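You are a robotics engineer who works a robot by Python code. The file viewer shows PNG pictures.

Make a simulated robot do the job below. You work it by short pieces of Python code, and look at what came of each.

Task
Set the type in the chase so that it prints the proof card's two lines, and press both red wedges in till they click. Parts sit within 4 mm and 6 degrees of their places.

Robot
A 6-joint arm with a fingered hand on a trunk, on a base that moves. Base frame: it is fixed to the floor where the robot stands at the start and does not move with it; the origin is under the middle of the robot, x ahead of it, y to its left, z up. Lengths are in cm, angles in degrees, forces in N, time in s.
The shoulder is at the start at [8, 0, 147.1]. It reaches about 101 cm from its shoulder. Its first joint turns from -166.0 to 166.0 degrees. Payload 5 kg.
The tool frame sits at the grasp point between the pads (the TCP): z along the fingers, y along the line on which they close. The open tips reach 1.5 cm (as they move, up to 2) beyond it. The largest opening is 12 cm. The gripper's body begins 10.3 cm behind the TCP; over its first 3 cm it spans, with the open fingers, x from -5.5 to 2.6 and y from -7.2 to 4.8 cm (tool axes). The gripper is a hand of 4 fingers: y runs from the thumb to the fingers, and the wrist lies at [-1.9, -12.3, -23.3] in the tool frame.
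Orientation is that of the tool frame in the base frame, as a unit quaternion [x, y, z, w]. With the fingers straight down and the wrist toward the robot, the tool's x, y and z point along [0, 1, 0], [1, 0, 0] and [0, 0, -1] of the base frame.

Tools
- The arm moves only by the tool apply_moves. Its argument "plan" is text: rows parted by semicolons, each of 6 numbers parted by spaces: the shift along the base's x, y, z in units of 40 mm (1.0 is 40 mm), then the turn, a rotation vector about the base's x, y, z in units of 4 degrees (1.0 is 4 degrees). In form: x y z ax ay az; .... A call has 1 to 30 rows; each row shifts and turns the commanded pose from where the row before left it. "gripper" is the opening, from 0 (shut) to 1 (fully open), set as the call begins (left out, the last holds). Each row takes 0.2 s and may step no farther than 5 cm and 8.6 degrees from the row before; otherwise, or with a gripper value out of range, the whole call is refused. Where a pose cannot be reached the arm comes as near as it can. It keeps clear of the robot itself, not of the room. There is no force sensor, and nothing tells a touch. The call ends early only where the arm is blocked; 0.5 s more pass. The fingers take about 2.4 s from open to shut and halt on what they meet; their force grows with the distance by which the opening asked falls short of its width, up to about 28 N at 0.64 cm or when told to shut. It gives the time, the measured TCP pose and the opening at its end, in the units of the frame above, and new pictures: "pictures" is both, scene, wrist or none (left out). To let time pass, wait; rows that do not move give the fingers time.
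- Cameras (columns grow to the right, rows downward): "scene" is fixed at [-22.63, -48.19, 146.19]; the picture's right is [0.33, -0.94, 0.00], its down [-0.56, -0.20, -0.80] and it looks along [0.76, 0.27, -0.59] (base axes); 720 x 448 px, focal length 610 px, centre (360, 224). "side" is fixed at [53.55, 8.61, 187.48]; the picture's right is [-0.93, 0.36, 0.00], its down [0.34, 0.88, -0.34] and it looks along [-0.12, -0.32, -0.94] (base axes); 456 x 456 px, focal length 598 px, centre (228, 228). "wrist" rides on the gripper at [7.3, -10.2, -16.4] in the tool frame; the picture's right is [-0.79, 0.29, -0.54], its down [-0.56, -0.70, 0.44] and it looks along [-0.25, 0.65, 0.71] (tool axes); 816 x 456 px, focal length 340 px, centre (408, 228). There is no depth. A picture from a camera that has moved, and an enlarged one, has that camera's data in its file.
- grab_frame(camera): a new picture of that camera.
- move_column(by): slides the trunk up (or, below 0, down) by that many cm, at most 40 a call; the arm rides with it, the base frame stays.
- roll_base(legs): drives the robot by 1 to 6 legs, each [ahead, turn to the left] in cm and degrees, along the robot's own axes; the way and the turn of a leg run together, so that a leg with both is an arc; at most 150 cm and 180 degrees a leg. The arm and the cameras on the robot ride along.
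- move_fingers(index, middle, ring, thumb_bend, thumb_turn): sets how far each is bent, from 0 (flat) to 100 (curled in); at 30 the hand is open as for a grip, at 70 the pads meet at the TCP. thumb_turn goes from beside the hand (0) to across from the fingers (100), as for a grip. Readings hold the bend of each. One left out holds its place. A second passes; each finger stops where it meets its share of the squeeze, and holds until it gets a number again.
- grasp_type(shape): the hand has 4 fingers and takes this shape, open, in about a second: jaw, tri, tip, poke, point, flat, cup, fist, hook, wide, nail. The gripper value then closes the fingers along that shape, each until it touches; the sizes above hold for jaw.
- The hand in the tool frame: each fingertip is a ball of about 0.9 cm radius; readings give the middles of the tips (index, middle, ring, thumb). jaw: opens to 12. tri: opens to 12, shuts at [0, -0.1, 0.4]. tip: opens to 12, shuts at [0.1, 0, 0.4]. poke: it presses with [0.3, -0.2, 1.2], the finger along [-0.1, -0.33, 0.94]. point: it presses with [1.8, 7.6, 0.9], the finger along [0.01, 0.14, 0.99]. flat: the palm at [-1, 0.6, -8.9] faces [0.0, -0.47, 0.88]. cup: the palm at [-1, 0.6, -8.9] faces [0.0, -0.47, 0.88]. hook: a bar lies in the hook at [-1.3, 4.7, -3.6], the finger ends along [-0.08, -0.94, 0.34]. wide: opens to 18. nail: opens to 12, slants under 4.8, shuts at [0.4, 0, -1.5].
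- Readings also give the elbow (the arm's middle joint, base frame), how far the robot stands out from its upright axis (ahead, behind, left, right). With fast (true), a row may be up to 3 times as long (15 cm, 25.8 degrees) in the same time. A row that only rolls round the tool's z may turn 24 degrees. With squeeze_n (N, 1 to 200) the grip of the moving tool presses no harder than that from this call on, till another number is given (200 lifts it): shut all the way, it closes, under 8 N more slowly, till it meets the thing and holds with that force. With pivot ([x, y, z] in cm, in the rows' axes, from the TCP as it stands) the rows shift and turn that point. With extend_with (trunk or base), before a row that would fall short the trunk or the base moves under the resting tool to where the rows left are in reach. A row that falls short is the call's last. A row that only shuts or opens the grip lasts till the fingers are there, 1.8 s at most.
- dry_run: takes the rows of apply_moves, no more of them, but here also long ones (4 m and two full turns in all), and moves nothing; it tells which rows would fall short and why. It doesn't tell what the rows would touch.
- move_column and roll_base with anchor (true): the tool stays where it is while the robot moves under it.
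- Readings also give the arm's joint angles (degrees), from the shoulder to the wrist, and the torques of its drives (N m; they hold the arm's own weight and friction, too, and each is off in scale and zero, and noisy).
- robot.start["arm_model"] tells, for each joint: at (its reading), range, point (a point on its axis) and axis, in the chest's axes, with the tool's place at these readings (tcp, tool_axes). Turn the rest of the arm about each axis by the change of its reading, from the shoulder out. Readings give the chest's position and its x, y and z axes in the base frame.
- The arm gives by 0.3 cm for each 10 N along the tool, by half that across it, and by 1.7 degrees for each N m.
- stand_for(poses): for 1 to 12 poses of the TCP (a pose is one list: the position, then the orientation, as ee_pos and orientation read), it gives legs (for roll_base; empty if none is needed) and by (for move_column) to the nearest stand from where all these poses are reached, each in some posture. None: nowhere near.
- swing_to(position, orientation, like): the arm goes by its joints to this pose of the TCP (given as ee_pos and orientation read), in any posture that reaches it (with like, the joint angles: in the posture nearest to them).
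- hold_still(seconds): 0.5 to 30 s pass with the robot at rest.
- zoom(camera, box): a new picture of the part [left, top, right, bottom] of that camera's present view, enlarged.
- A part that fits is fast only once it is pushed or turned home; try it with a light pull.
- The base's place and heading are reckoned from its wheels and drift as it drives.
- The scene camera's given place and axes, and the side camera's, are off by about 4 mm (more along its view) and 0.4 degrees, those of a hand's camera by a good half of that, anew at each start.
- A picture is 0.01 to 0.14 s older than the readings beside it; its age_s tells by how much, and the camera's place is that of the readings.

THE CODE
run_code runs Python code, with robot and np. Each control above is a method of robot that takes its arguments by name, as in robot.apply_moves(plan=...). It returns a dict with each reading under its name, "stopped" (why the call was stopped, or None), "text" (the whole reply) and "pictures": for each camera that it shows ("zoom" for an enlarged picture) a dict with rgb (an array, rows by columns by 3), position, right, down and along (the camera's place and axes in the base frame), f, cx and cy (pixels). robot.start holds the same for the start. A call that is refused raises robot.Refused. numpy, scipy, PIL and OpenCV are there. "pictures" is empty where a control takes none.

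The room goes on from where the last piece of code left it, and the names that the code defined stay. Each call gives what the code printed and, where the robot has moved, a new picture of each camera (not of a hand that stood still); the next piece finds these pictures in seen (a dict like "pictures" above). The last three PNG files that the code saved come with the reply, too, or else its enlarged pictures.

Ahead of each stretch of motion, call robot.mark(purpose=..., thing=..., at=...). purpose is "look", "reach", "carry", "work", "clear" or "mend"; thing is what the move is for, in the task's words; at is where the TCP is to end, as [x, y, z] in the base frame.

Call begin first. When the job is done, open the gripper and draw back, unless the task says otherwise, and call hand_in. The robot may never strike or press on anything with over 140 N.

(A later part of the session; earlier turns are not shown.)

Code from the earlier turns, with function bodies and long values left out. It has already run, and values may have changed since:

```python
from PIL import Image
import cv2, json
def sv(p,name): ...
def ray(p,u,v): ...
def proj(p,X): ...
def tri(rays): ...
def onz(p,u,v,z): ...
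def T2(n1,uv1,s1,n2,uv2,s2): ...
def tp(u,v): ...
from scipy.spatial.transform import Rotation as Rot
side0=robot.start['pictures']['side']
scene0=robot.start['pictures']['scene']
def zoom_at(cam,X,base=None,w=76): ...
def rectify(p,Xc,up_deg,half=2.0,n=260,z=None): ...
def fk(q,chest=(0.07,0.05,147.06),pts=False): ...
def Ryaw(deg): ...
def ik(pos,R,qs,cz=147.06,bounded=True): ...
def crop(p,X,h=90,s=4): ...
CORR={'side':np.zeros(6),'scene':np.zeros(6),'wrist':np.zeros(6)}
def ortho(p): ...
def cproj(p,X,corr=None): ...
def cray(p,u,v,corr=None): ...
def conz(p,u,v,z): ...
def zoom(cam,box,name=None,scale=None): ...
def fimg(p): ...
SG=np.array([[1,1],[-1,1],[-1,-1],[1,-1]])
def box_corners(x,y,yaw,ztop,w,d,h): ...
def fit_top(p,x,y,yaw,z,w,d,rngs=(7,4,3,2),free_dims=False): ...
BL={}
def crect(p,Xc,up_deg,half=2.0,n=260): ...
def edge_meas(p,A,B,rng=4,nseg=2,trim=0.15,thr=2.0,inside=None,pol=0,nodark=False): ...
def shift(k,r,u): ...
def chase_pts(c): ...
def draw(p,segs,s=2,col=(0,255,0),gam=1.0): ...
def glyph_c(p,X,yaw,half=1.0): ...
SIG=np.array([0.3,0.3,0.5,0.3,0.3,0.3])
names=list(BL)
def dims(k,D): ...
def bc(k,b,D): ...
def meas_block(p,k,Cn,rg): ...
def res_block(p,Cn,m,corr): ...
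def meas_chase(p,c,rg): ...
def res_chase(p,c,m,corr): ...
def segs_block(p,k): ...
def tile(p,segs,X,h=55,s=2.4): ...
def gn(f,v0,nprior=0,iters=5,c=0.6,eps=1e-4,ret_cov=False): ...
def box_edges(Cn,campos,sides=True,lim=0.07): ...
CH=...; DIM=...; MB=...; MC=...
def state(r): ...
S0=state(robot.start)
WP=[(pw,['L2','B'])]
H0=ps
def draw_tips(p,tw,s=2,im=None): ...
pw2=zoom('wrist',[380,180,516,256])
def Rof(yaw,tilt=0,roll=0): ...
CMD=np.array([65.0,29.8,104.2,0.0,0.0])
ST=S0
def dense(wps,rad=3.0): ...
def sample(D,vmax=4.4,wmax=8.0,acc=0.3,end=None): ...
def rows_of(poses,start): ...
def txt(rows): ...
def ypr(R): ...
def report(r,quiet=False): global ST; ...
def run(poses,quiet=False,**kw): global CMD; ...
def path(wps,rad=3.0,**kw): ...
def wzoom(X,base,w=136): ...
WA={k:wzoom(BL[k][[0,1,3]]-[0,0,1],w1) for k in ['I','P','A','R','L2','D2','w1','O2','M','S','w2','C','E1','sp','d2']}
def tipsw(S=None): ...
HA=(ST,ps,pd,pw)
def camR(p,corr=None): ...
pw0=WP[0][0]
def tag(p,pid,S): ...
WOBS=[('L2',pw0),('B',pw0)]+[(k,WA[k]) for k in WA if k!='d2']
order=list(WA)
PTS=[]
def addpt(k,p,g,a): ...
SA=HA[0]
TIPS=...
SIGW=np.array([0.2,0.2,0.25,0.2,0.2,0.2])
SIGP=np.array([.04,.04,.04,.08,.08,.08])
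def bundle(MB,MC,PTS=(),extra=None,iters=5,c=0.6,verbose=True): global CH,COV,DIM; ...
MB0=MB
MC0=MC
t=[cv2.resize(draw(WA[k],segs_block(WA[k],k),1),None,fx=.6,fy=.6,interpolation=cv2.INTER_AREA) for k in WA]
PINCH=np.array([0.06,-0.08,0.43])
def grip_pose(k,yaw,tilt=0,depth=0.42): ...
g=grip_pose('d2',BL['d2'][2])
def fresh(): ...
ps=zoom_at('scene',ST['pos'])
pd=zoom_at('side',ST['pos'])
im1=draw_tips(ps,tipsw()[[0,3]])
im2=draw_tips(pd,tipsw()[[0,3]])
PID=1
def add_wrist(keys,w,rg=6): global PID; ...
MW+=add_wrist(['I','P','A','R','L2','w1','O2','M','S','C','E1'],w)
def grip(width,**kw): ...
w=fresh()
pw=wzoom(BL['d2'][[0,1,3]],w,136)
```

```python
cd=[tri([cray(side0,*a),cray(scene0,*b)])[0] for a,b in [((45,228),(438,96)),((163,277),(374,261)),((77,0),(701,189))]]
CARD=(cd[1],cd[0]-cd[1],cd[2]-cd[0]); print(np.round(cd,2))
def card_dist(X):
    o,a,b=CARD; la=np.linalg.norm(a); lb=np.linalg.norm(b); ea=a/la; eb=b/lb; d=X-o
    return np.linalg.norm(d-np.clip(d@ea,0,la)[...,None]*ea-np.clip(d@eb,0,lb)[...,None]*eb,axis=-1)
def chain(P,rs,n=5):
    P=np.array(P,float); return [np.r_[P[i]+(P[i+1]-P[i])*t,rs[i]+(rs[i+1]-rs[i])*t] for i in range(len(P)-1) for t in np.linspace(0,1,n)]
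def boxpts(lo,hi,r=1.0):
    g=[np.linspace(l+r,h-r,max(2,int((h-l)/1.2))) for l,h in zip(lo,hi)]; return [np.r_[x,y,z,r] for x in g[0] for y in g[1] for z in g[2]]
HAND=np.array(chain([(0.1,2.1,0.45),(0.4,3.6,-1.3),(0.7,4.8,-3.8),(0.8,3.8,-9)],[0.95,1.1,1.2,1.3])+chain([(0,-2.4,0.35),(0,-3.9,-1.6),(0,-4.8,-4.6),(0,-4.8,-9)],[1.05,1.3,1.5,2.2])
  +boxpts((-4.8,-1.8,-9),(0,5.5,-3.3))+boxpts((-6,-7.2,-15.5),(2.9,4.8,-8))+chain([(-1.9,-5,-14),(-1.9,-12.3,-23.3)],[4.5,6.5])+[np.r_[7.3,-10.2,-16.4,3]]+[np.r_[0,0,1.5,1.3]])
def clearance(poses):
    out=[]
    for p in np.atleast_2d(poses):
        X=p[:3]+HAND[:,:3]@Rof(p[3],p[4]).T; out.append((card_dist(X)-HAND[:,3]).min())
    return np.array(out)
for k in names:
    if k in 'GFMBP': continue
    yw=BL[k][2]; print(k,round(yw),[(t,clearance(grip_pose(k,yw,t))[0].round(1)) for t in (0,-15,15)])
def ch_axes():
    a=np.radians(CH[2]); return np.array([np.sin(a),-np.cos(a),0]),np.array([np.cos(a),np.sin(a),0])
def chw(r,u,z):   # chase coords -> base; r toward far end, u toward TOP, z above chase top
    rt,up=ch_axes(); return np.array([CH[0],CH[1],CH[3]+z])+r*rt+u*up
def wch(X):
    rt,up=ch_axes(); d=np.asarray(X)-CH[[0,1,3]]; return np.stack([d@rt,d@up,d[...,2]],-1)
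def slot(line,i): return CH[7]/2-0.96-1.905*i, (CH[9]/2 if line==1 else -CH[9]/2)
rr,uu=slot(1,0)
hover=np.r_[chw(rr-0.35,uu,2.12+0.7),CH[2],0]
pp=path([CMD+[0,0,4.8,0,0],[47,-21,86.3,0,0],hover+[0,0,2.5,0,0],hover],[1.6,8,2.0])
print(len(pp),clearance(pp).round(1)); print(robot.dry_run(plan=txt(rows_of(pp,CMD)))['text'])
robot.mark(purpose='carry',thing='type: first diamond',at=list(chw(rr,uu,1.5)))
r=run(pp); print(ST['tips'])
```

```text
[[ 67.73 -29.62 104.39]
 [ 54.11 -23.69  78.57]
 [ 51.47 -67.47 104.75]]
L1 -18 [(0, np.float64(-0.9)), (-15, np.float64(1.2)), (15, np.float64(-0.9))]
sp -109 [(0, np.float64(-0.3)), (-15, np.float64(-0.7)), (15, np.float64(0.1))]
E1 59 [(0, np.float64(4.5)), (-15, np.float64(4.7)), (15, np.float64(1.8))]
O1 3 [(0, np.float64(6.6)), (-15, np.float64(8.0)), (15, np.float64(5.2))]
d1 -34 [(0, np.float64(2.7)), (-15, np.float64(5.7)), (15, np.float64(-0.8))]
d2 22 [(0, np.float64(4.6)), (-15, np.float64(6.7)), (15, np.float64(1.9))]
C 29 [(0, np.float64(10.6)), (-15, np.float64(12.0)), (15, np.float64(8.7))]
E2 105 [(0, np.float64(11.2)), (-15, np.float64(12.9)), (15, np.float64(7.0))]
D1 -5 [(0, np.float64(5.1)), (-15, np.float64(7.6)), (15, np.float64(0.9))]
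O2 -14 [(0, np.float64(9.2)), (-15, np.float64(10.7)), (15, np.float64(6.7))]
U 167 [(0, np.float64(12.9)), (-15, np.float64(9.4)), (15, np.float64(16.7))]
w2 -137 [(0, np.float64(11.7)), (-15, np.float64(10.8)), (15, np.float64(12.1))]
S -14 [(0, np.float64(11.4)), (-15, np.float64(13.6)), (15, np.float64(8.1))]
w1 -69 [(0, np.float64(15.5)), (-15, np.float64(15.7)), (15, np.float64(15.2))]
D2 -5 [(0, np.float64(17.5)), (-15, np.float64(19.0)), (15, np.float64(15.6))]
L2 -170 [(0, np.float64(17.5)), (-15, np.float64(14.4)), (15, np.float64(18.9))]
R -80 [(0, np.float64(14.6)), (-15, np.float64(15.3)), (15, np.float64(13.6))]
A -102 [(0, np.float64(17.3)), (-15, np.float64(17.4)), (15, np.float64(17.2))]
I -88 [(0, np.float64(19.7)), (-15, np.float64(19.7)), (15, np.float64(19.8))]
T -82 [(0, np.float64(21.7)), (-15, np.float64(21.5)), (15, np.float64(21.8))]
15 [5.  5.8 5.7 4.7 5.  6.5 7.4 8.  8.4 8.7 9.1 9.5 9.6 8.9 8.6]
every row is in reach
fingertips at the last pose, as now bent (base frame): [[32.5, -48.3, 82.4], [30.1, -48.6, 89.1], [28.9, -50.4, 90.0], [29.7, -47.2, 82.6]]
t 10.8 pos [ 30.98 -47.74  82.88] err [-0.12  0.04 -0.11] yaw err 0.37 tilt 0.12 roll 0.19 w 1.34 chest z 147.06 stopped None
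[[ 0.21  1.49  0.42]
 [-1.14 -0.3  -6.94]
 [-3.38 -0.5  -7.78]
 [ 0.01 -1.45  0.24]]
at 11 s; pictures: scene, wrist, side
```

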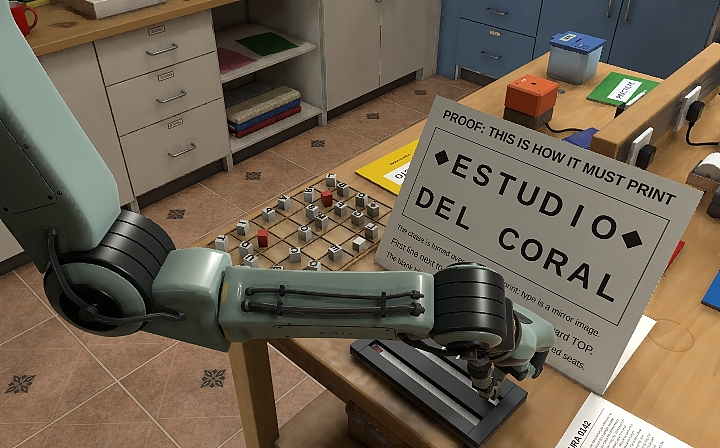

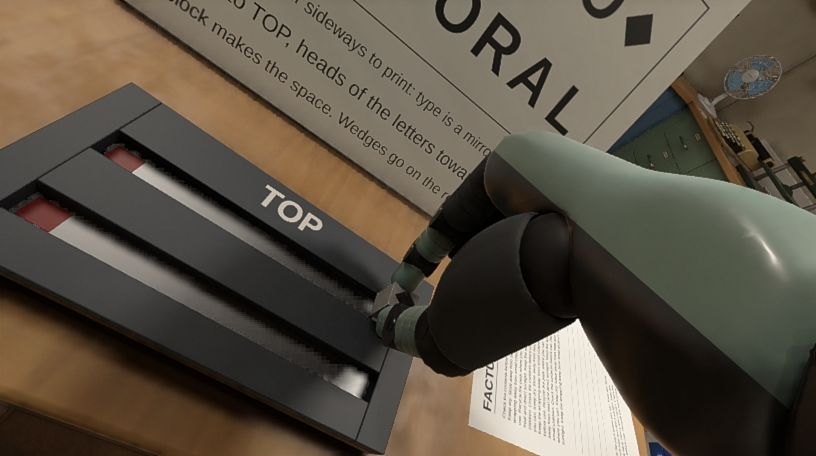

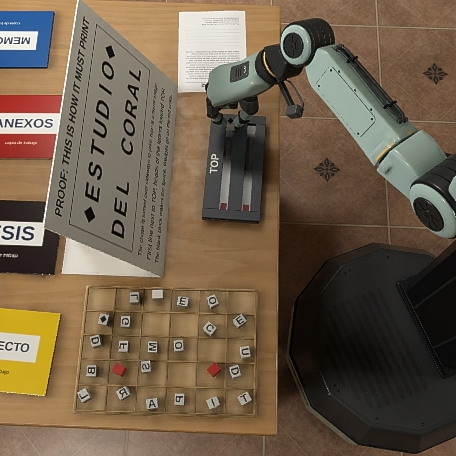

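```python
def held_corners(k,h,S=None):
    """h = centre of top face (tool frame) + rotation vector (deg)"""
    S=S or ST; w_,d_,h_=dims(k,DIM)
    L=np.c_[-SG[:,0]*w_/2,SG[:,1]*d_/2,np.zeros(4)]; L=np.vstack([L,L+[0,0,h_]])
    L=L@Rot.from_rotvec(h[3:],degrees=True).as_matrix().T+h[:3]
    return S['pos']+L@S['R'].T
def segs_of(Cn,p): return [(Cn[i],Cn[j]) for i,j in box_edges(Cn,camR(p)[1])]
def cropv(p,segs,X,h,s,gam=0.7):
    im=draw(p,segs,s,gam=gam); u,v=cproj(p,X)*s; n=int(h*s)
    im=cv2.copyMakeBorder(im,n,n,n,n,0); return im[int(v):int(v)+2*n,int(u):int(u)+2*n]
def three():
    w=fresh(); X=ST['pos']+ST['R']@[0,0,1]
    return w,wzoom(X,w,136),zoom_at('side',X),zoom_at('scene',X)
def show3(P3,Cn,name='a.png',extra=True):
    X=Cn.mean(0); rows=[]
    for ov in (0,1):
        rows.append(np.hstack([cropv(p,(segs_of(Cn,p)+(chase_pts(CH) if extra else [])) if ov else [],X,h,s) for p,h,s in zip(P3,(200,60,100),(1.5,5,3))]))
    Image.fromarray(np.vstack(rows)).save(name)
w,*P3=three()
h0=np.array([0.08,0.0,0.02,0,0,-2.5])
show3(P3,held_corners('d2',h0))
Image.fromarray(draw(w,chase_pts(CH),2,gam=.6)).save('b.png')
```

```text
at 11 s; pictures: a.png, b.png
```

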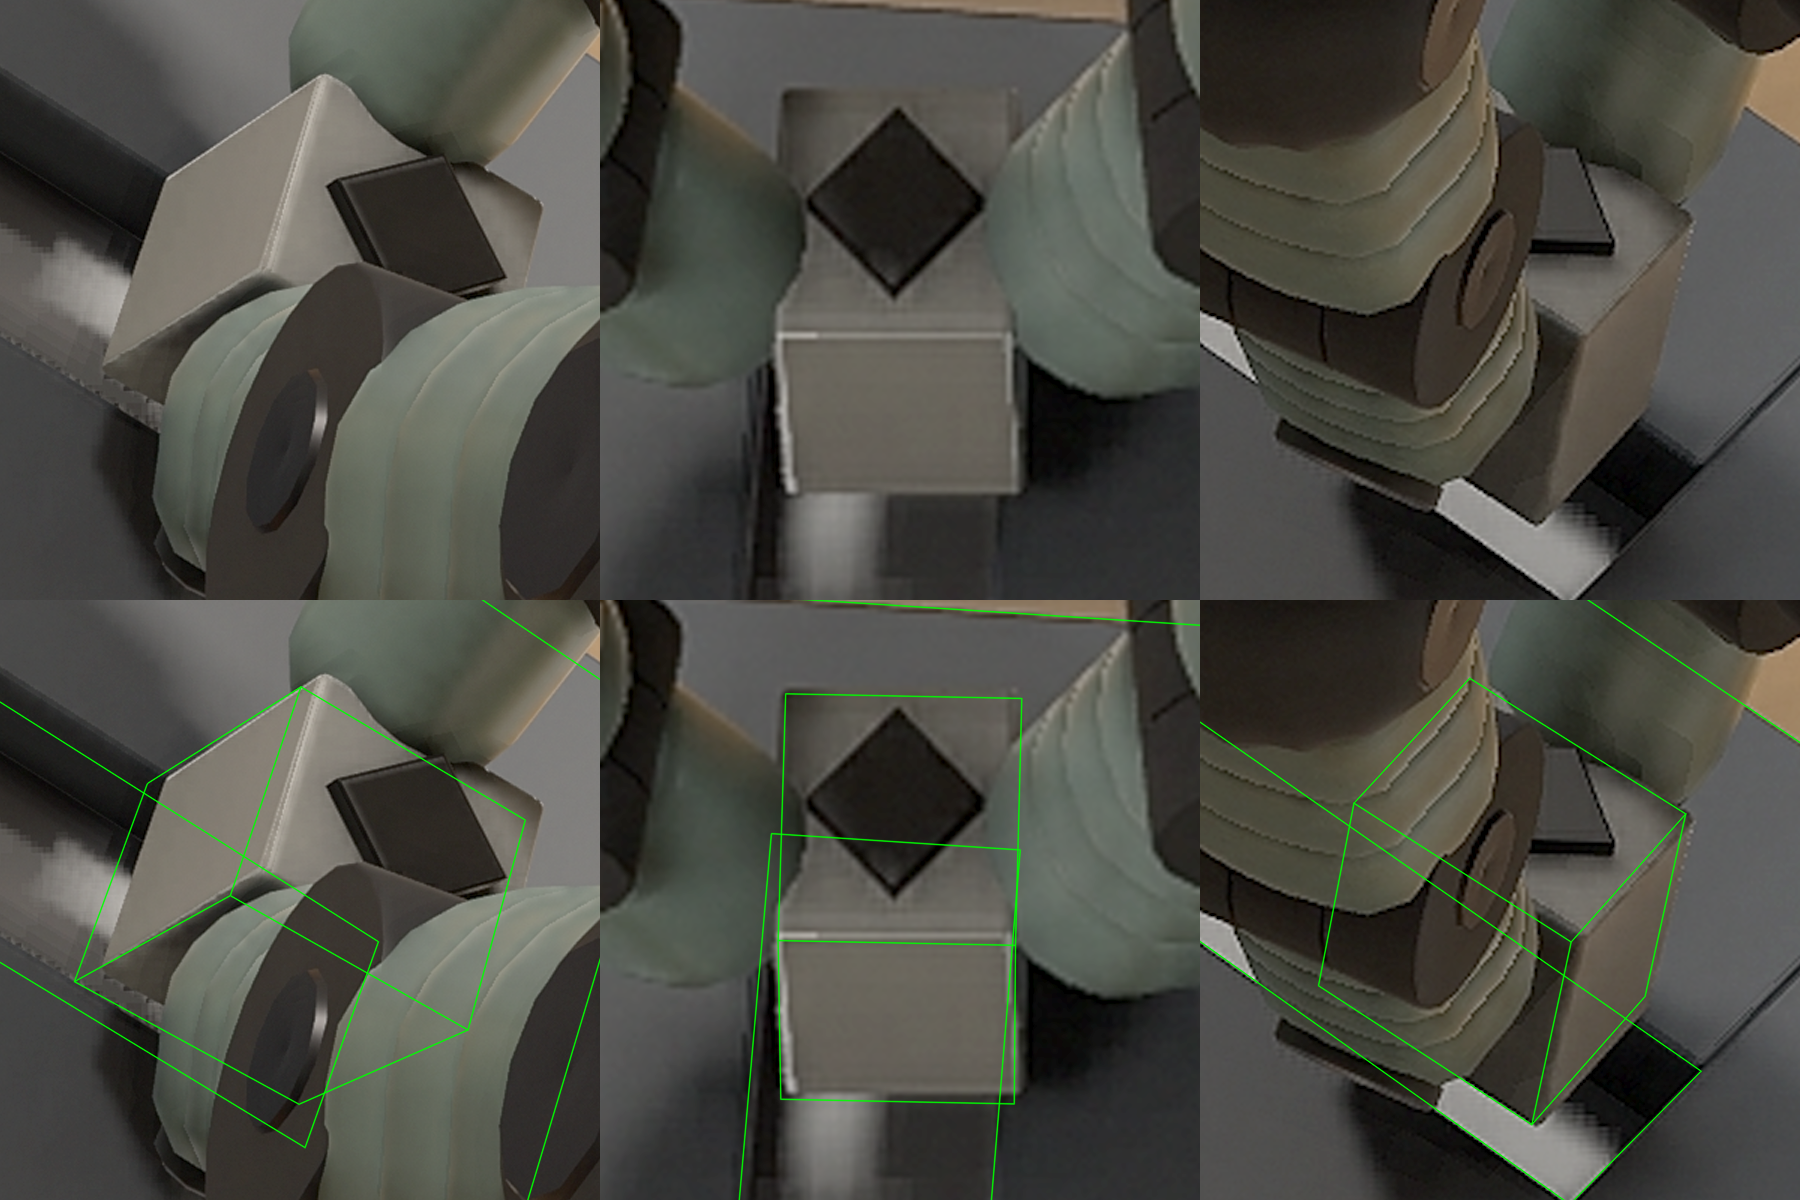

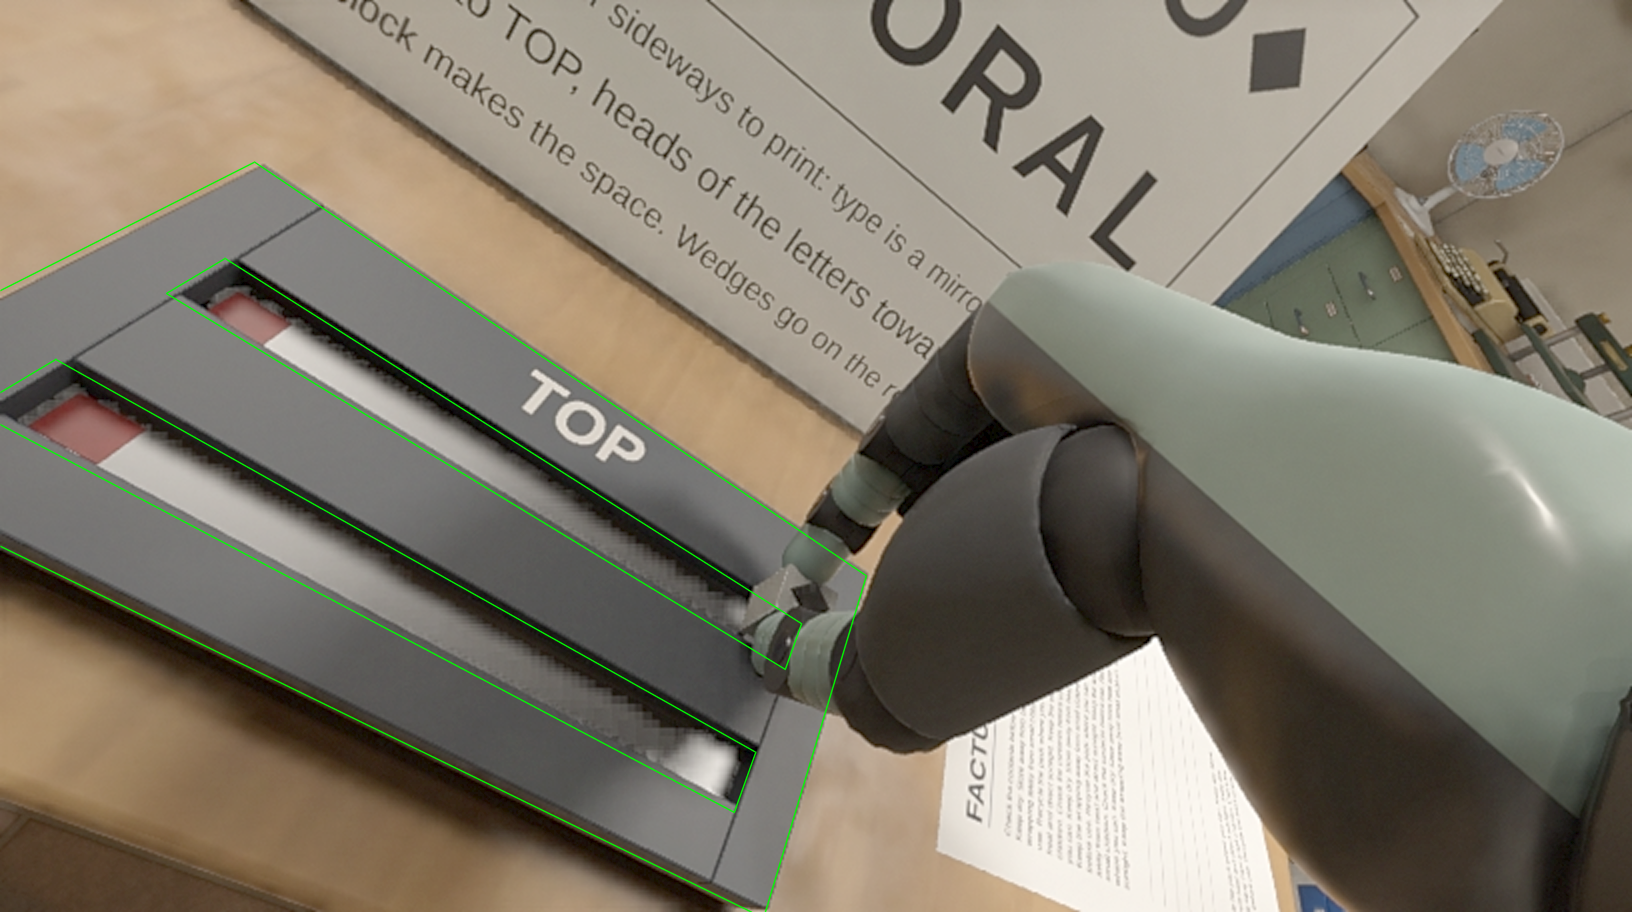

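```python
def wrist_chase(w,rg=6,boxes=None):
    global PID
    PID+=1; out=[]
    boxes=boxes or [[0,70,204,184],[0,170,204,284],[150,130,354,244],[150,230,354,344],[220,340,424,454]]
    for b in boxes:
        p=zoom('wrist',b); tag(p,PID,ST); out.append(p)
    return out
def mask_hand(p,m):
    u=(m[:,3]-p['cx'])/p['f']*340.4+408; v=(m[:,4]-p['cy'])/p['f']*340.4+228
    return m[~((u>362)&(v>120)&(v<365))&~((u>410)&(v>120))]
WC=wrist_chase(w)
for rg in (22,8,4):
    MCW=[(p,mask_hand(p,meas_chase(p,CH,rg))) for p in WC]
    r=bundle(MB0+MW,MC0+MCW,c=(3 if rg>10 else 0.6),verbose=(rg<5))
for p in P3[:1]: tag(p,PID,ST)
tag(w,PID,ST)
HE={'wrist':[(1,2,.1,.85,2),(1,5,.1,.9,3),(5,6,.1,.9,3),(2,6,.15,.9,2),(0,3,.05,.45,2),(0,1,.05,.25,1),(6,7,.03,.18,1)],
    'side':[(0,3,.1,.9,2),(1,2,.1,.9,2),(5,6,.1,.9,3),(1,5,.35,.9,2),(2,6,.4,.9,2),(0,1,.04,.22,1),(3,2,.04,.2,1)],
    'scene':[(0,3,.1,.9,2),(0,4,.1,.9,3),(4,7,.1,.9,3),(3,7,.1,.9,2),(7,6,.05,.3,1)]}
WT={'wrist':0.35,'side':1.0,'scene':0.7}
def fit_held(k,P3,h0,HE_=None,rgs=(1.0,0.6,0.35,0.25),prior=(.15,.15,.15,3,5,4),hp=None):
    h=np.array(h0,float); HE_=HE_ or HE; hp=h.copy() if hp is None else hp
    for rg in rgs:
        Cn=held_corners(k,h); M=[]
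        for p in P3:
            ms=[]; ppm=p['f']/np.linalg.norm(Cn[0]-p['position'])/10
            for i,j,s0,s1,n in HE_[p['cam']]:
                for s,uv,nn,g in edge_meas(p,Cn[i]+s0*(Cn[j]-Cn[i]),Cn[i]+s1*(Cn[j]-Cn[i]),max(1.5,round(rg*ppm*2)/2),n,0.0,thr=1.5):
                    ms.append((i,j,s0+s*(s1-s0),uv[0],uv[1],nn[0],nn[1],min(1,g/8)))
            M.append((p,np.array(ms).reshape(-1,8)))
        def f(v):
            Cn=held_corners(k,v[:6]); Cw=Cn+v[6:9]
            return np.r_[np.concatenate([res_block(p,Cw if p['cam']=='wrist' else Cn,m,None)*WT[p['cam']] for p,m in M]),(v[:6]-hp)/prior*0.5,v[6:9]/0.03*0.5]
        v,r=gn(f,np.r_[h,0,0,0],9,6,c=max(0.5,rg*2)); h=v[:6]
    return h,r[:-9],v[6:]
def describe(k,h):
    Cn=held_corners(k,h); c=wch(Cn); t=c[:4].mean(0); b=c[4:].mean(0); ax=(c[0]-c[1]+c[3]-c[2]); 
    yaw=np.degrees(np.arctan(ax[1]/ax[0])); d=t-b
    print('h',h.round(2),'| top',t.round(2),'foot',b.round(2),'yaw %.1f lean r %.1f u %.1f'%(yaw,np.degrees(np.arctan2(d[0],d[2])),np.degrees(np.arctan2(d[1],d[2]))))
h,r,e=fit_held('d2',P3,[0.05,0.02,-0.02,0,0,-3]); describe('d2',h); print(np.median(abs(r)).round(2),len(r),e.round(3))
show3(P3,held_corners('d2',h))
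print('slot',slot(1,0))
```

```text
cams [ 0.34 -0.22  0.21 -0.16 -0.09  0.24  0.11 -0.24 -1.08 -0.16  0.09 -0.01
 -0.04 -0.03  0.2   0.02  0.11 -0.17] 
DIM [79.014  1.864  1.57   2.116  1.744  2.752  1.824  1.539] 
CH [ 32.764 -39.485 -25.566  80.163  22.885   6.17    4.973  19.225   1.701
   4.385] 
pose [-0.03 -0.01 -0.    0.    0.05 -0.07  0.07 -0.01 -0.02 -0.07 -0.07  0.04
 -0.   -0.02 -0.01  0.01  0.02 -0.02 -0.03  0.03  0.03  0.02 -0.04  0.05] med 0.219 sd z,chx,chy,yaw [0.08  0.054 0.057 0.051]
h [-0.04  0.14 -0.01  2.01 -0.62 -2.31] | top [8.26 2.1  2.73] foot [8.28 2.02 0.61] yaw 2.6 lean r -0.5 u 2.2
0.12 33 [-0.002  0.005 -0.002]
slot (np.float64(8.652739288898275), np.float64(2.1922869896584207))
at 11 s; pictures: a.png
```

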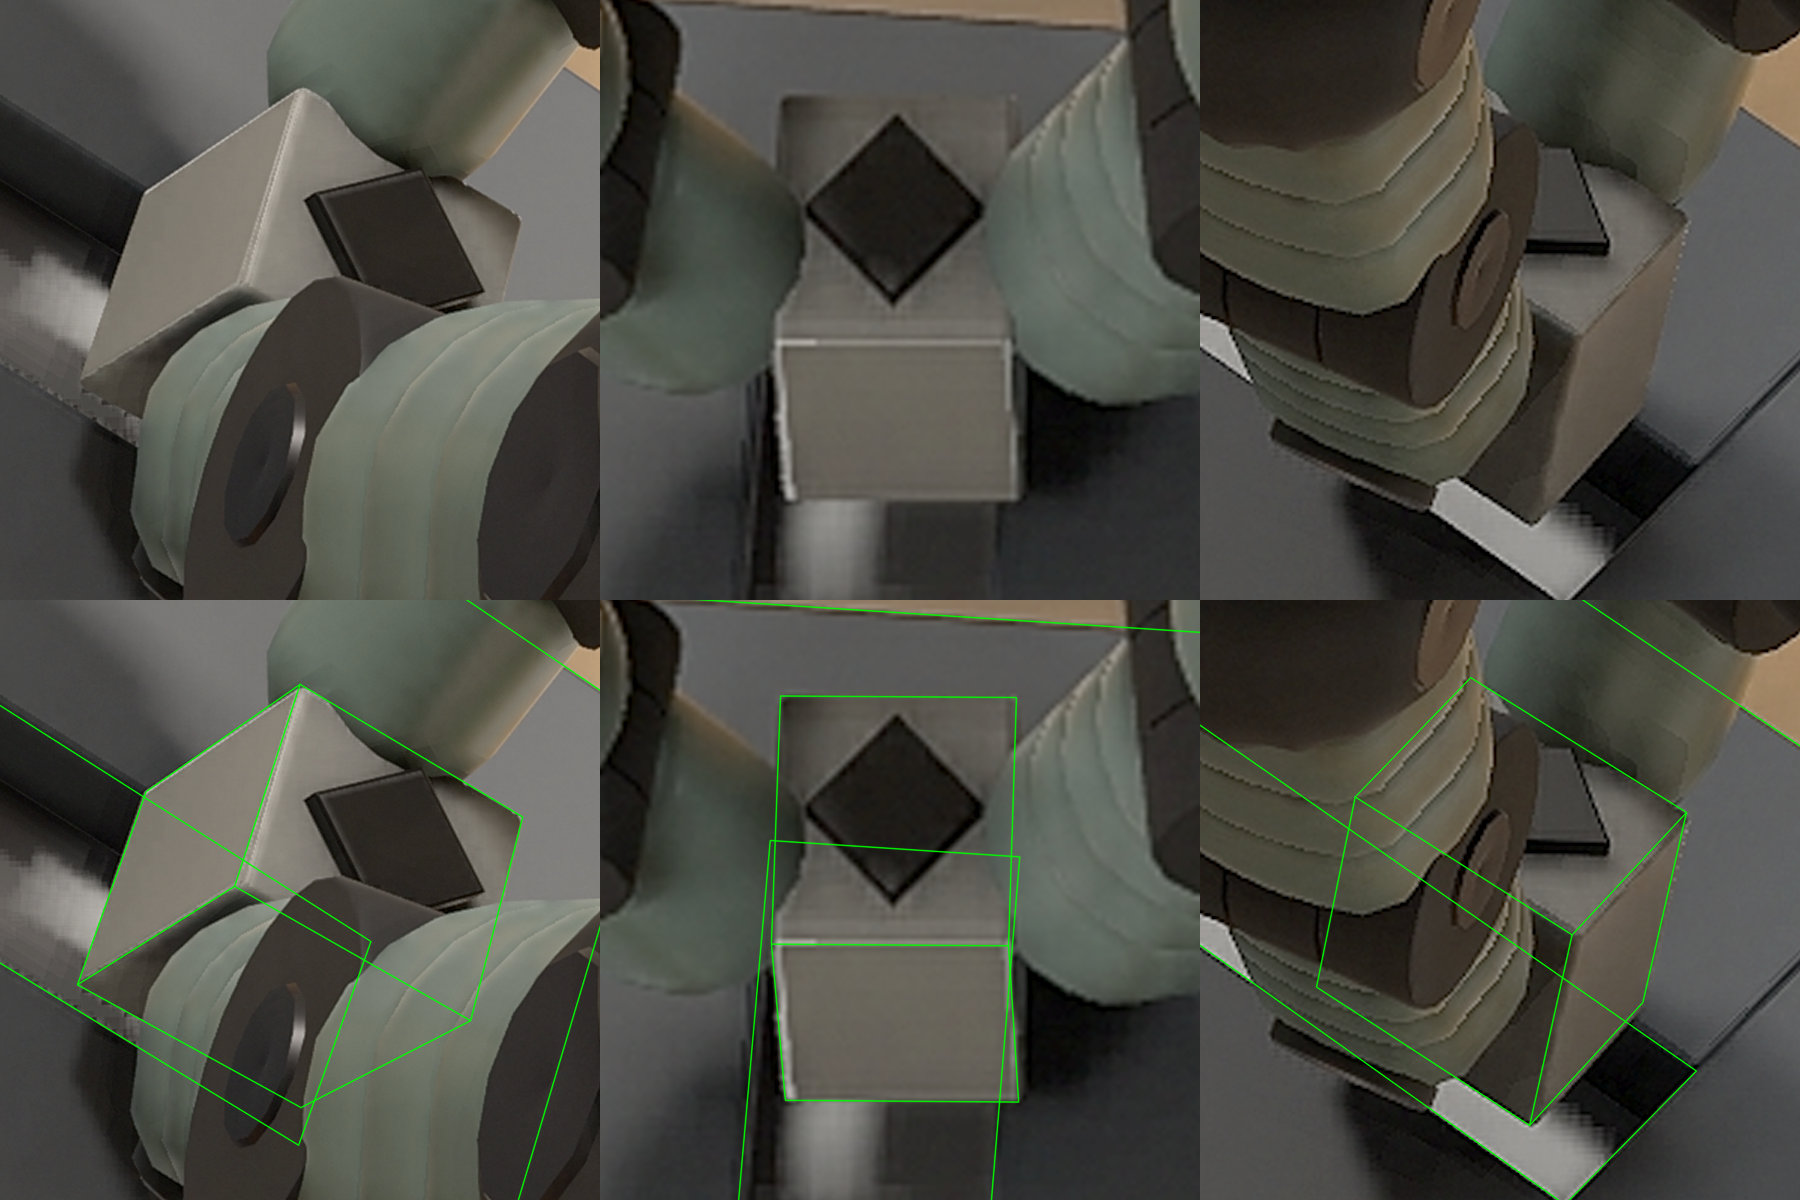

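```python
def held_info(k,h):
    c=wch(held_corners(k,h)); t=c[:4].mean(0); b=c[4:].mean(0); ax=(c[0]-c[1]+c[3]-c[2])
    return t,b,np.degrees(np.arctan(ax[1]/ax[0]))
def aim(k,h,r,u,zfoot,dyaw=None):
    """commanded pose that brings the sort's lower part to (r,u), its foot to zfoot, square to the channel"""
    t,b,yaw=held_info(k,h); m=b+(t-b)*0.15; rt,up=ch_axes()
    dy=-yaw if dyaw is None else dyaw
    M=chw(*m); off=M-ST['pos']; M2=ST['pos']+Rot.from_euler('z',dy,degrees=True).apply(off); m2=wch(M2)
    d=(r-m2[0])*rt+(u-m2[1])*up+np.array([0,0,zfoot-b[2]])
    return CMD+np.r_[d,dy,0]
g=aim('d2',h,8.40,slot(1,0)[1],0.15); print(g-CMD)
r=run([CMD+(g-CMD)*0.6,g])
w,*P3=three()
h,r,e=fit_held('d2',P3,h); describe('d2',h); print(np.median(abs(r)).round(2),len(r),e.round(3))
show3(P3,held_corners('d2',h))
```

```text
[ 0.09594235 -0.18314692 -0.46106711 -2.56581184  0.        ]
t 11.5 pos [ 31.13 -48.    82.42] err [-0.07 -0.03 -0.11] yaw err -0.15 tilt 0.08 roll 0.35 w 1.33 chest z 147.06 stopped None
h [ 0.05  0.08  0.12 -2.88 -2.16 -5.27] | top [8.34 2.29 2.14] foot [8.42 2.38 0.03] yaw 2.4 lean r -2.1 u -2.5
0.3 28 [-0.027 -0.013  0.001]
at 12 s; pictures: scene, wrist, side, a.png
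```

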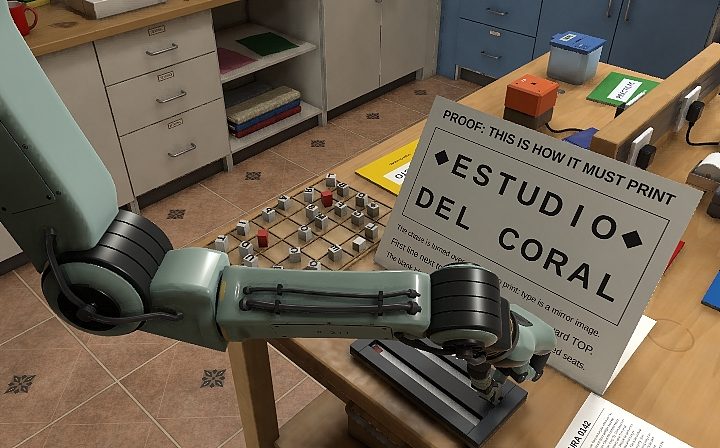

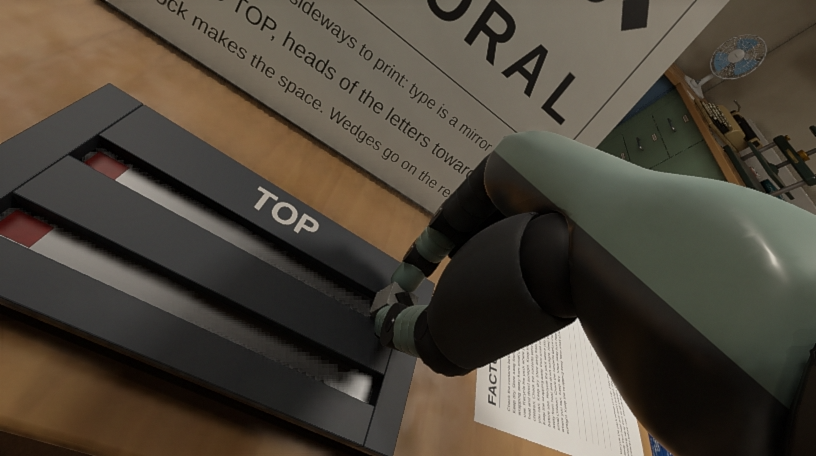

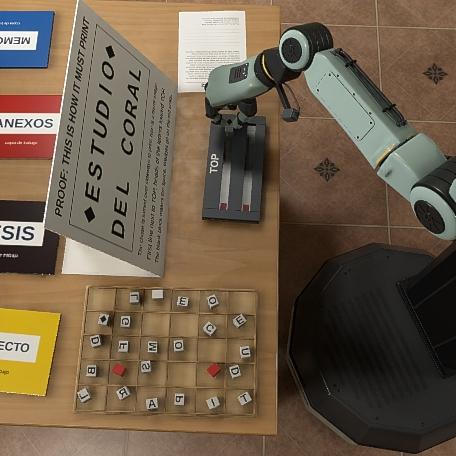

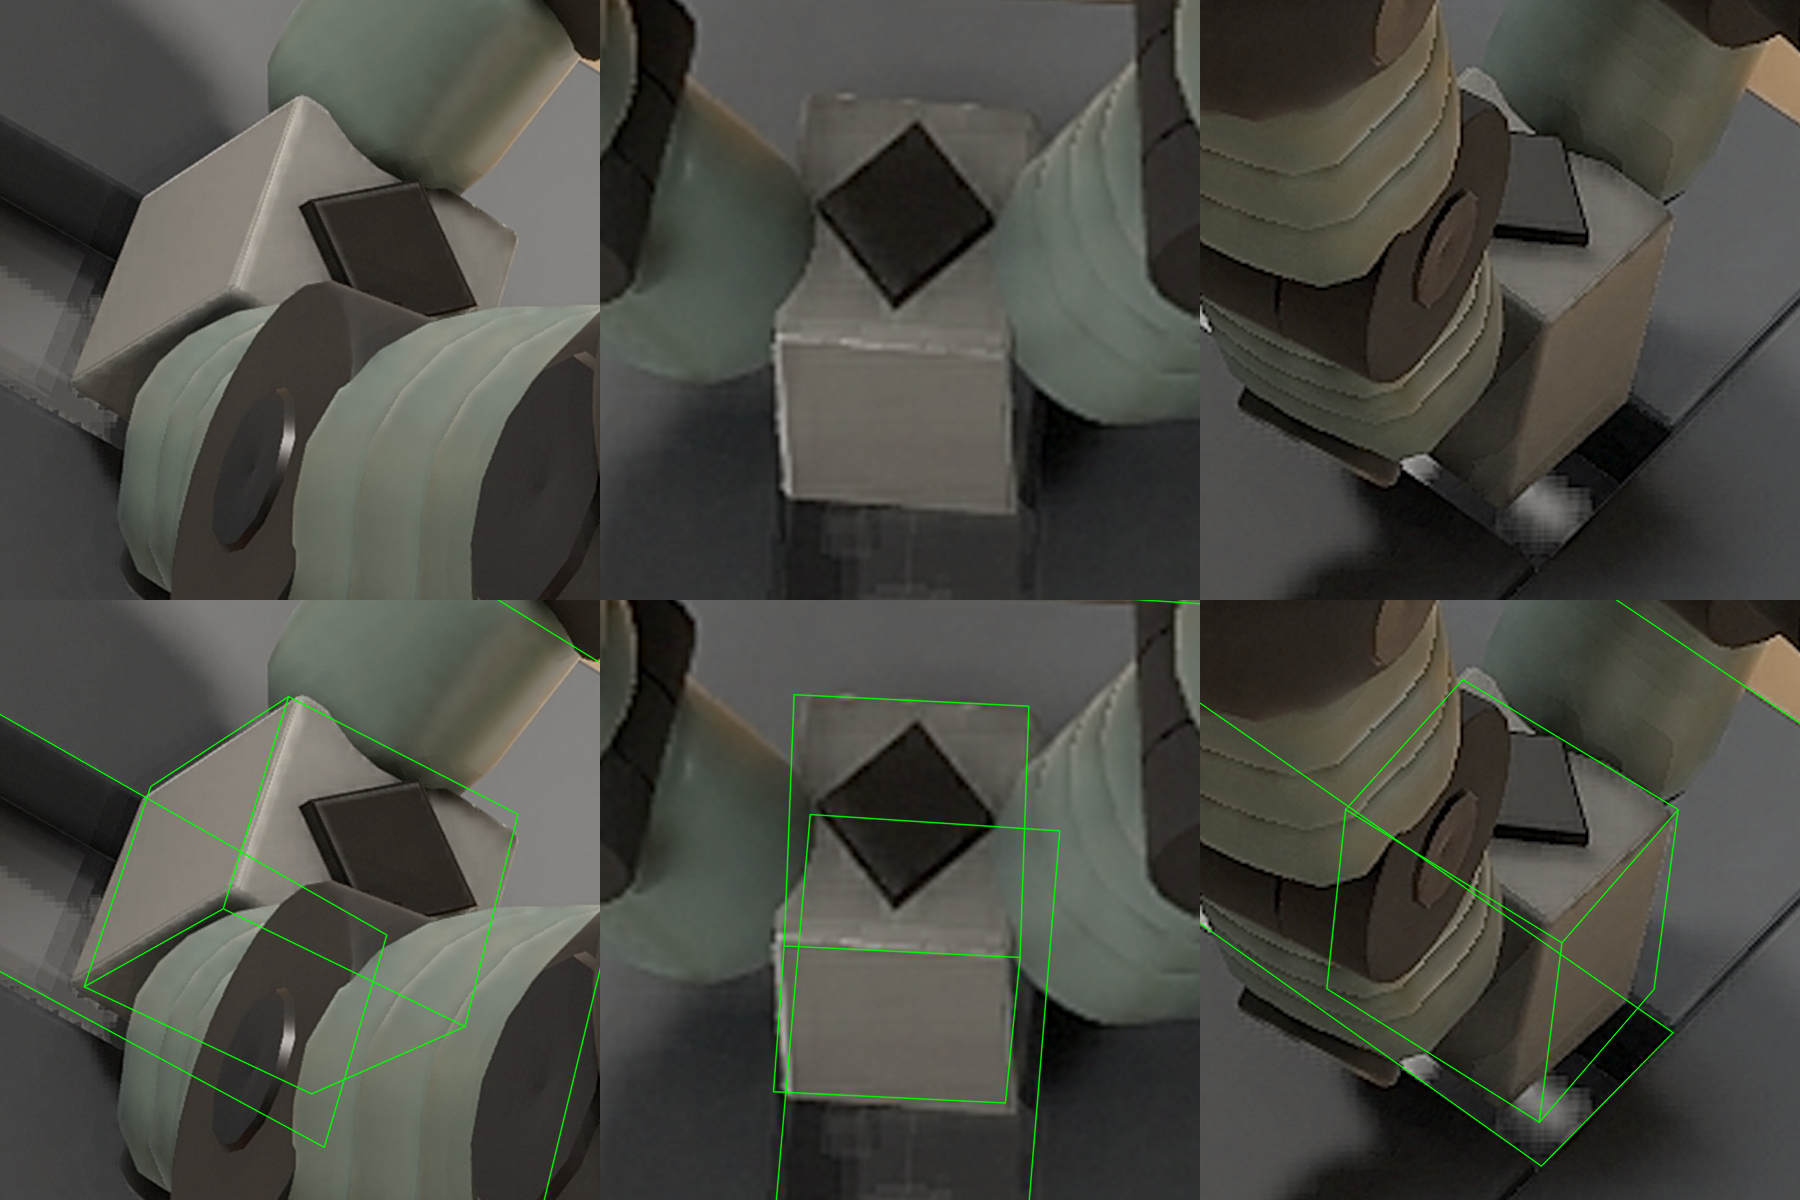

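```python
def edge_score(k,P3,h,e,HE_=None):
    HE_=HE_ or HE; Cn=held_corners(k,h); sc=0; n_=0
    for p in P3:
        Cc=Cn+e if p['cam']=='wrist' else Cn; g=fimg(p); dl=1.5 if p['cam']=='wrist' else 0.8
        for i,j,s0,s1,n in HE_[p['cam']]:
            ss=np.linspace(s0,s1,8*n); uv=cproj(p,Cc[i]+ss[:,None]*(Cc[j]-Cc[i])); t=uv[-1]-uv[0]; t/=np.linalg.norm(t)+1e-9; nn=np.array([-t[1],t[0]])
            a=(uv+dl*nn-.5).astype(np.float32)[None]; b=(uv-dl*nn-.5).astype(np.float32)[None]
            d=(cv2.remap(g,a[...,0],a[...,1],1)-cv2.remap(g,b[...,0],b[...,1],1))[0].reshape(n,8,3).mean(1)
            sc+=np.tanh(np.linalg.norm(d,axis=1)/25).sum(); n_+=n
    return sc/n_
def fit_held1(k,P3,h0,hp,HE_=None,rgs=(0.7,0.4,0.25),prior=(.15,.15,.15,3,5,4),es=0.05):
    v=np.r_[h0,0,0,0].astype(float); HE_=HE_ or HE
    for rg in rgs:
        C0=held_corners(k,v[:6]); M=[]
        for p in P3:
            Cn=C0+v[6:] if p['cam']=='wrist' else C0
            ms=[]; ppm=p['f']/np.linalg.norm(Cn[0]-p['position'])/10
            for i,j,s0,s1,n in HE_[p['cam']]:
                for s,uv,nn,g in edge_meas(p,Cn[i]+s0*(Cn[j]-Cn[i]),Cn[i]+s1*(Cn[j]-Cn[i]),max(1.5,round(rg*ppm*2)/2),n,0.0,thr=1.5):
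                    ms.append((i,j,s0+s*(s1-s0),uv[0],uv[1],nn[0],nn[1],min(1,g/8)))
            M.append((p,np.array(ms).reshape(-1,8)))
        cc=dict(CORR)
        def f(v):
            Cn=held_corners(k,v[:6]); Cw=Cn+v[6:9]
            return np.r_[np.concatenate([res_block(p,Cw if p['cam']=='wrist' else Cn,m,cc)*WT[p['cam']] for p,m in M]),(v[:6]-hp)/prior*0.5,v[6:9]/es*0.5]
        v,r=gn(f,v,9,3,c=max(0.5,rg*2))
    return v[:6],r[:-9],v[6:]
rs=np.random.RandomState(0)
def fit_held(k,P3,h0,HE_=None,n=30,spread=(.1,.1,.1,1.5,2,1.5),**kw):
    h0=np.array(h0,float); res=[]; best=h0
    for i in range(n):
        s=np.array(spread)*(0 if i==0 else 1 if i<n*2//3 else 0.4)
        h,r,e=fit_held1(k,P3,(h0 if i<n*2//3 else best)+rs.randn(6)*s,h0,HE_,**kw); res.append((edge_score(k,P3,h,e,HE_),h,r,e))
        best=max(res,key=lambda x:x[0])[1]
    res.sort(key=lambda x:-x[0]); sc,h,r,e=res[0]
    print('score %.2f, agree %d/%d, med res %.2f n %d, wrist offset'%(sc,sum(np.abs(x[1]-h)[:3].max()<0.03 and np.abs(x[1]-h)[3:].max()<1 for x in res),n,np.median(abs(r)),len(r)),e.round(2))
    return h
h=fit_held('d2',P3,[-0.04,0.14,-0.01,2,-0.6,-2.3]); describe('d2',h)
show3(P3,held_corners('d2',h))
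```

```text
score 0.77, agree 13/30, med res 0.16 n 37, wrist offset [-0.06  0.   -0.01]
h [ 0.11  0.06  0.01  0.48 -0.16 -0.83] | top [8.28 2.27 2.25] foot [8.28 2.24 0.13] yaw -2.0 lean r -0.0 u 0.8
at 12 s; pictures: a.png
```

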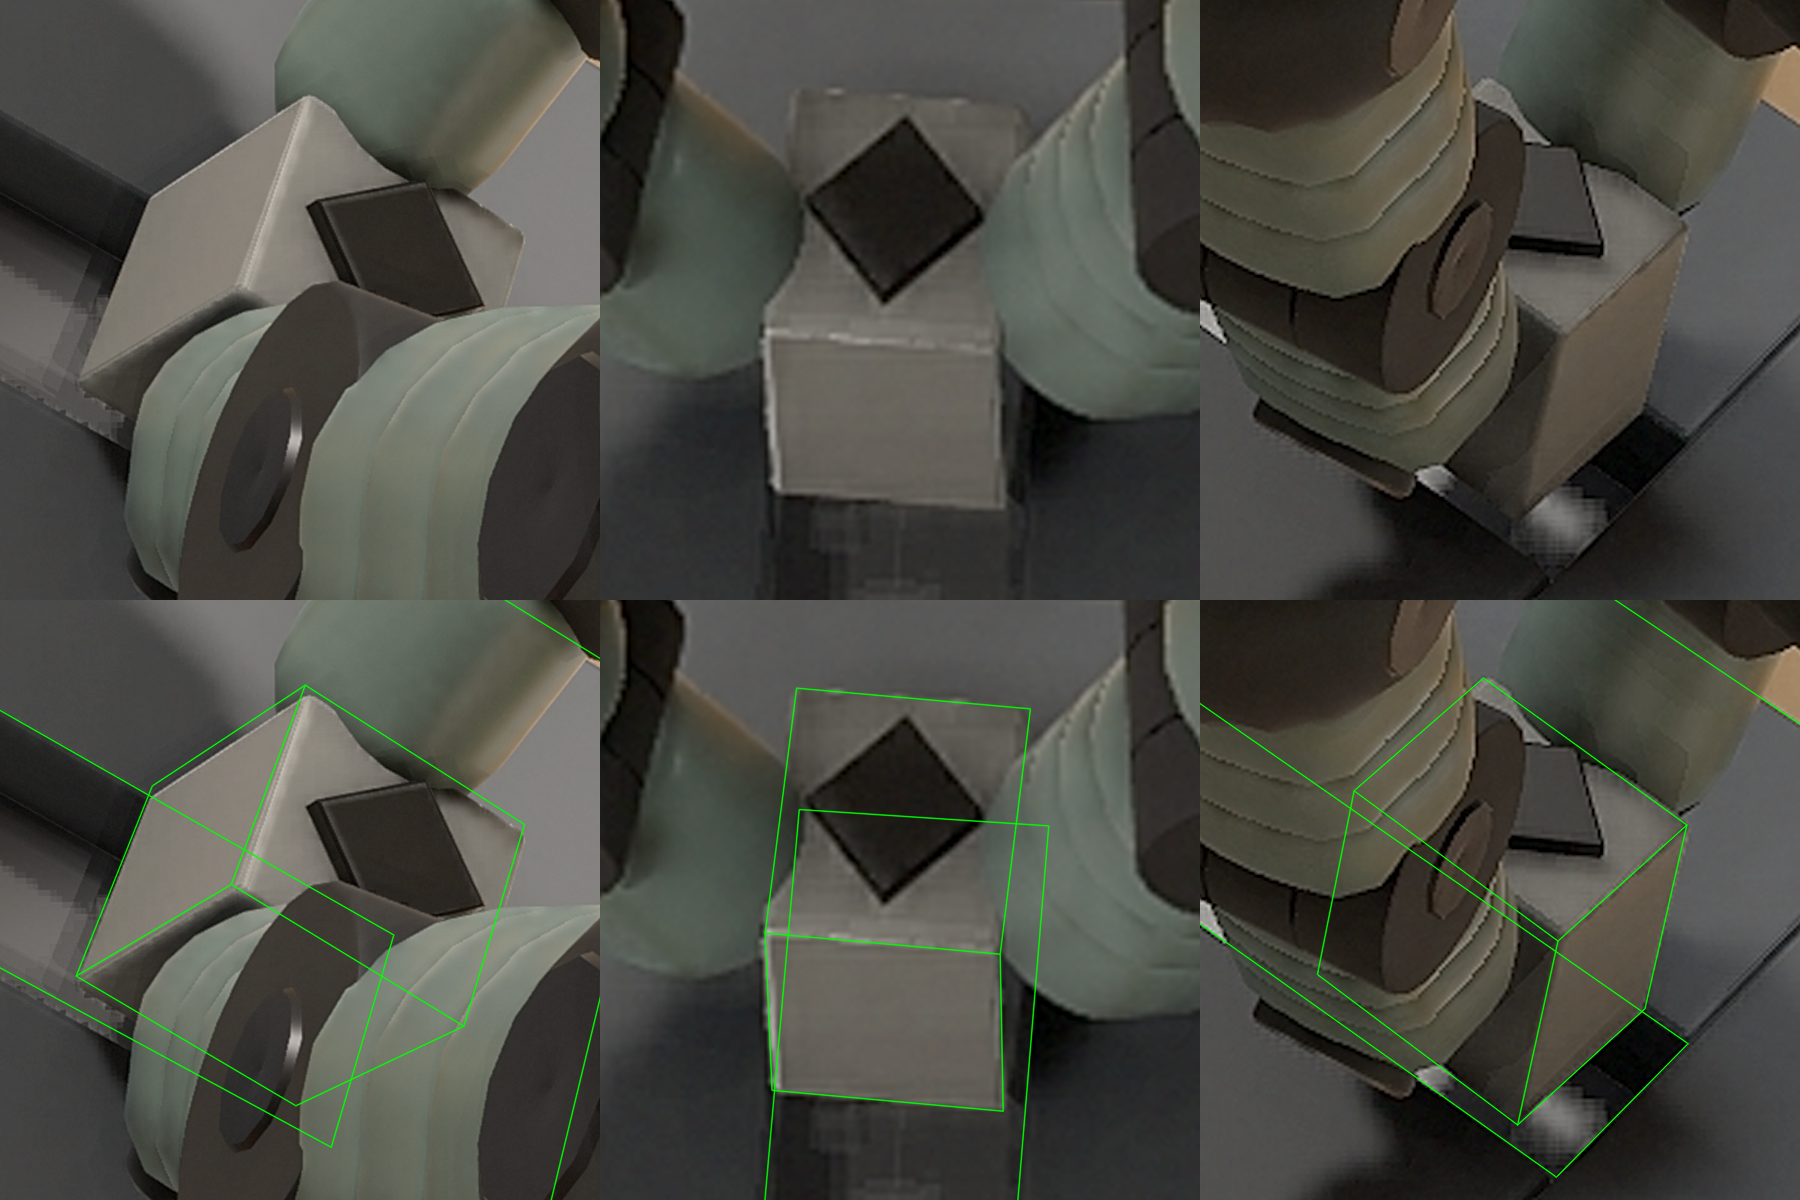

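```python
g=aim('d2',h,8.33,slot(1,0)[1],0.10,dyaw=1.4); print(g-CMD)
r=run([g,g-[0,0,0.15,0,0],g-[0,0,0.4,0,0]]); print(ST['tips'],ST['tq'])
w,*P3=three()
HEI={'wrist':[(1,2,.1,.85,2),(1,5,.1,.7,3),(2,6,.15,.6,2),(0,3,.05,.45,2),(0,1,.05,.25,1)],
    'side':[(0,3,.1,.9,2),(1,2,.1,.9,2),(5,6,.1,.9,3),(1,5,.35,.9,2),(2,6,.4,.9,2),(0,1,.04,.22,1),(3,2,.04,.2,1)],
    'scene':[(0,3,.1,.9,2),(0,4,.1,.9,3),(4,7,.1,.6,2),(3,7,.1,.6,2)]}
h=fit_held('d2',P3,h,HEI); describe('d2',h)
show3(P3,held_corners('d2',h))
```

```text
[-0.06202123 -0.0222641  -0.03363394  1.4         0.        ]
t 12.4 pos [ 31.15 -48.07  81.98] err [ 0.01 -0.08 -0.11] yaw err -0.22 tilt -0.16 roll -0.04 w 1.33 chest z 147.06 stopped None
[[ 0.21  1.49  0.42]
 [-1.14 -0.3  -6.94]
 [-3.38 -0.5  -7.78]
 [ 0.08 -1.44  0.27]] [ 0.22 21.02  1.5  11.16  1.68  0.99  0.28]
score 0.82, agree 16/30, med res 0.19 n 31, wrist offset [-0.04  0.   -0.01]
h [ 0.03 -0.01 -0.04  1.44 -0.24 -0.72] | top [8.41 2.24 1.86] foot [ 8.42  2.19 -0.26] yaw -0.8 lean r -0.4 u 1.4
at 12 s; pictures: scene, wrist, side, a.png
```

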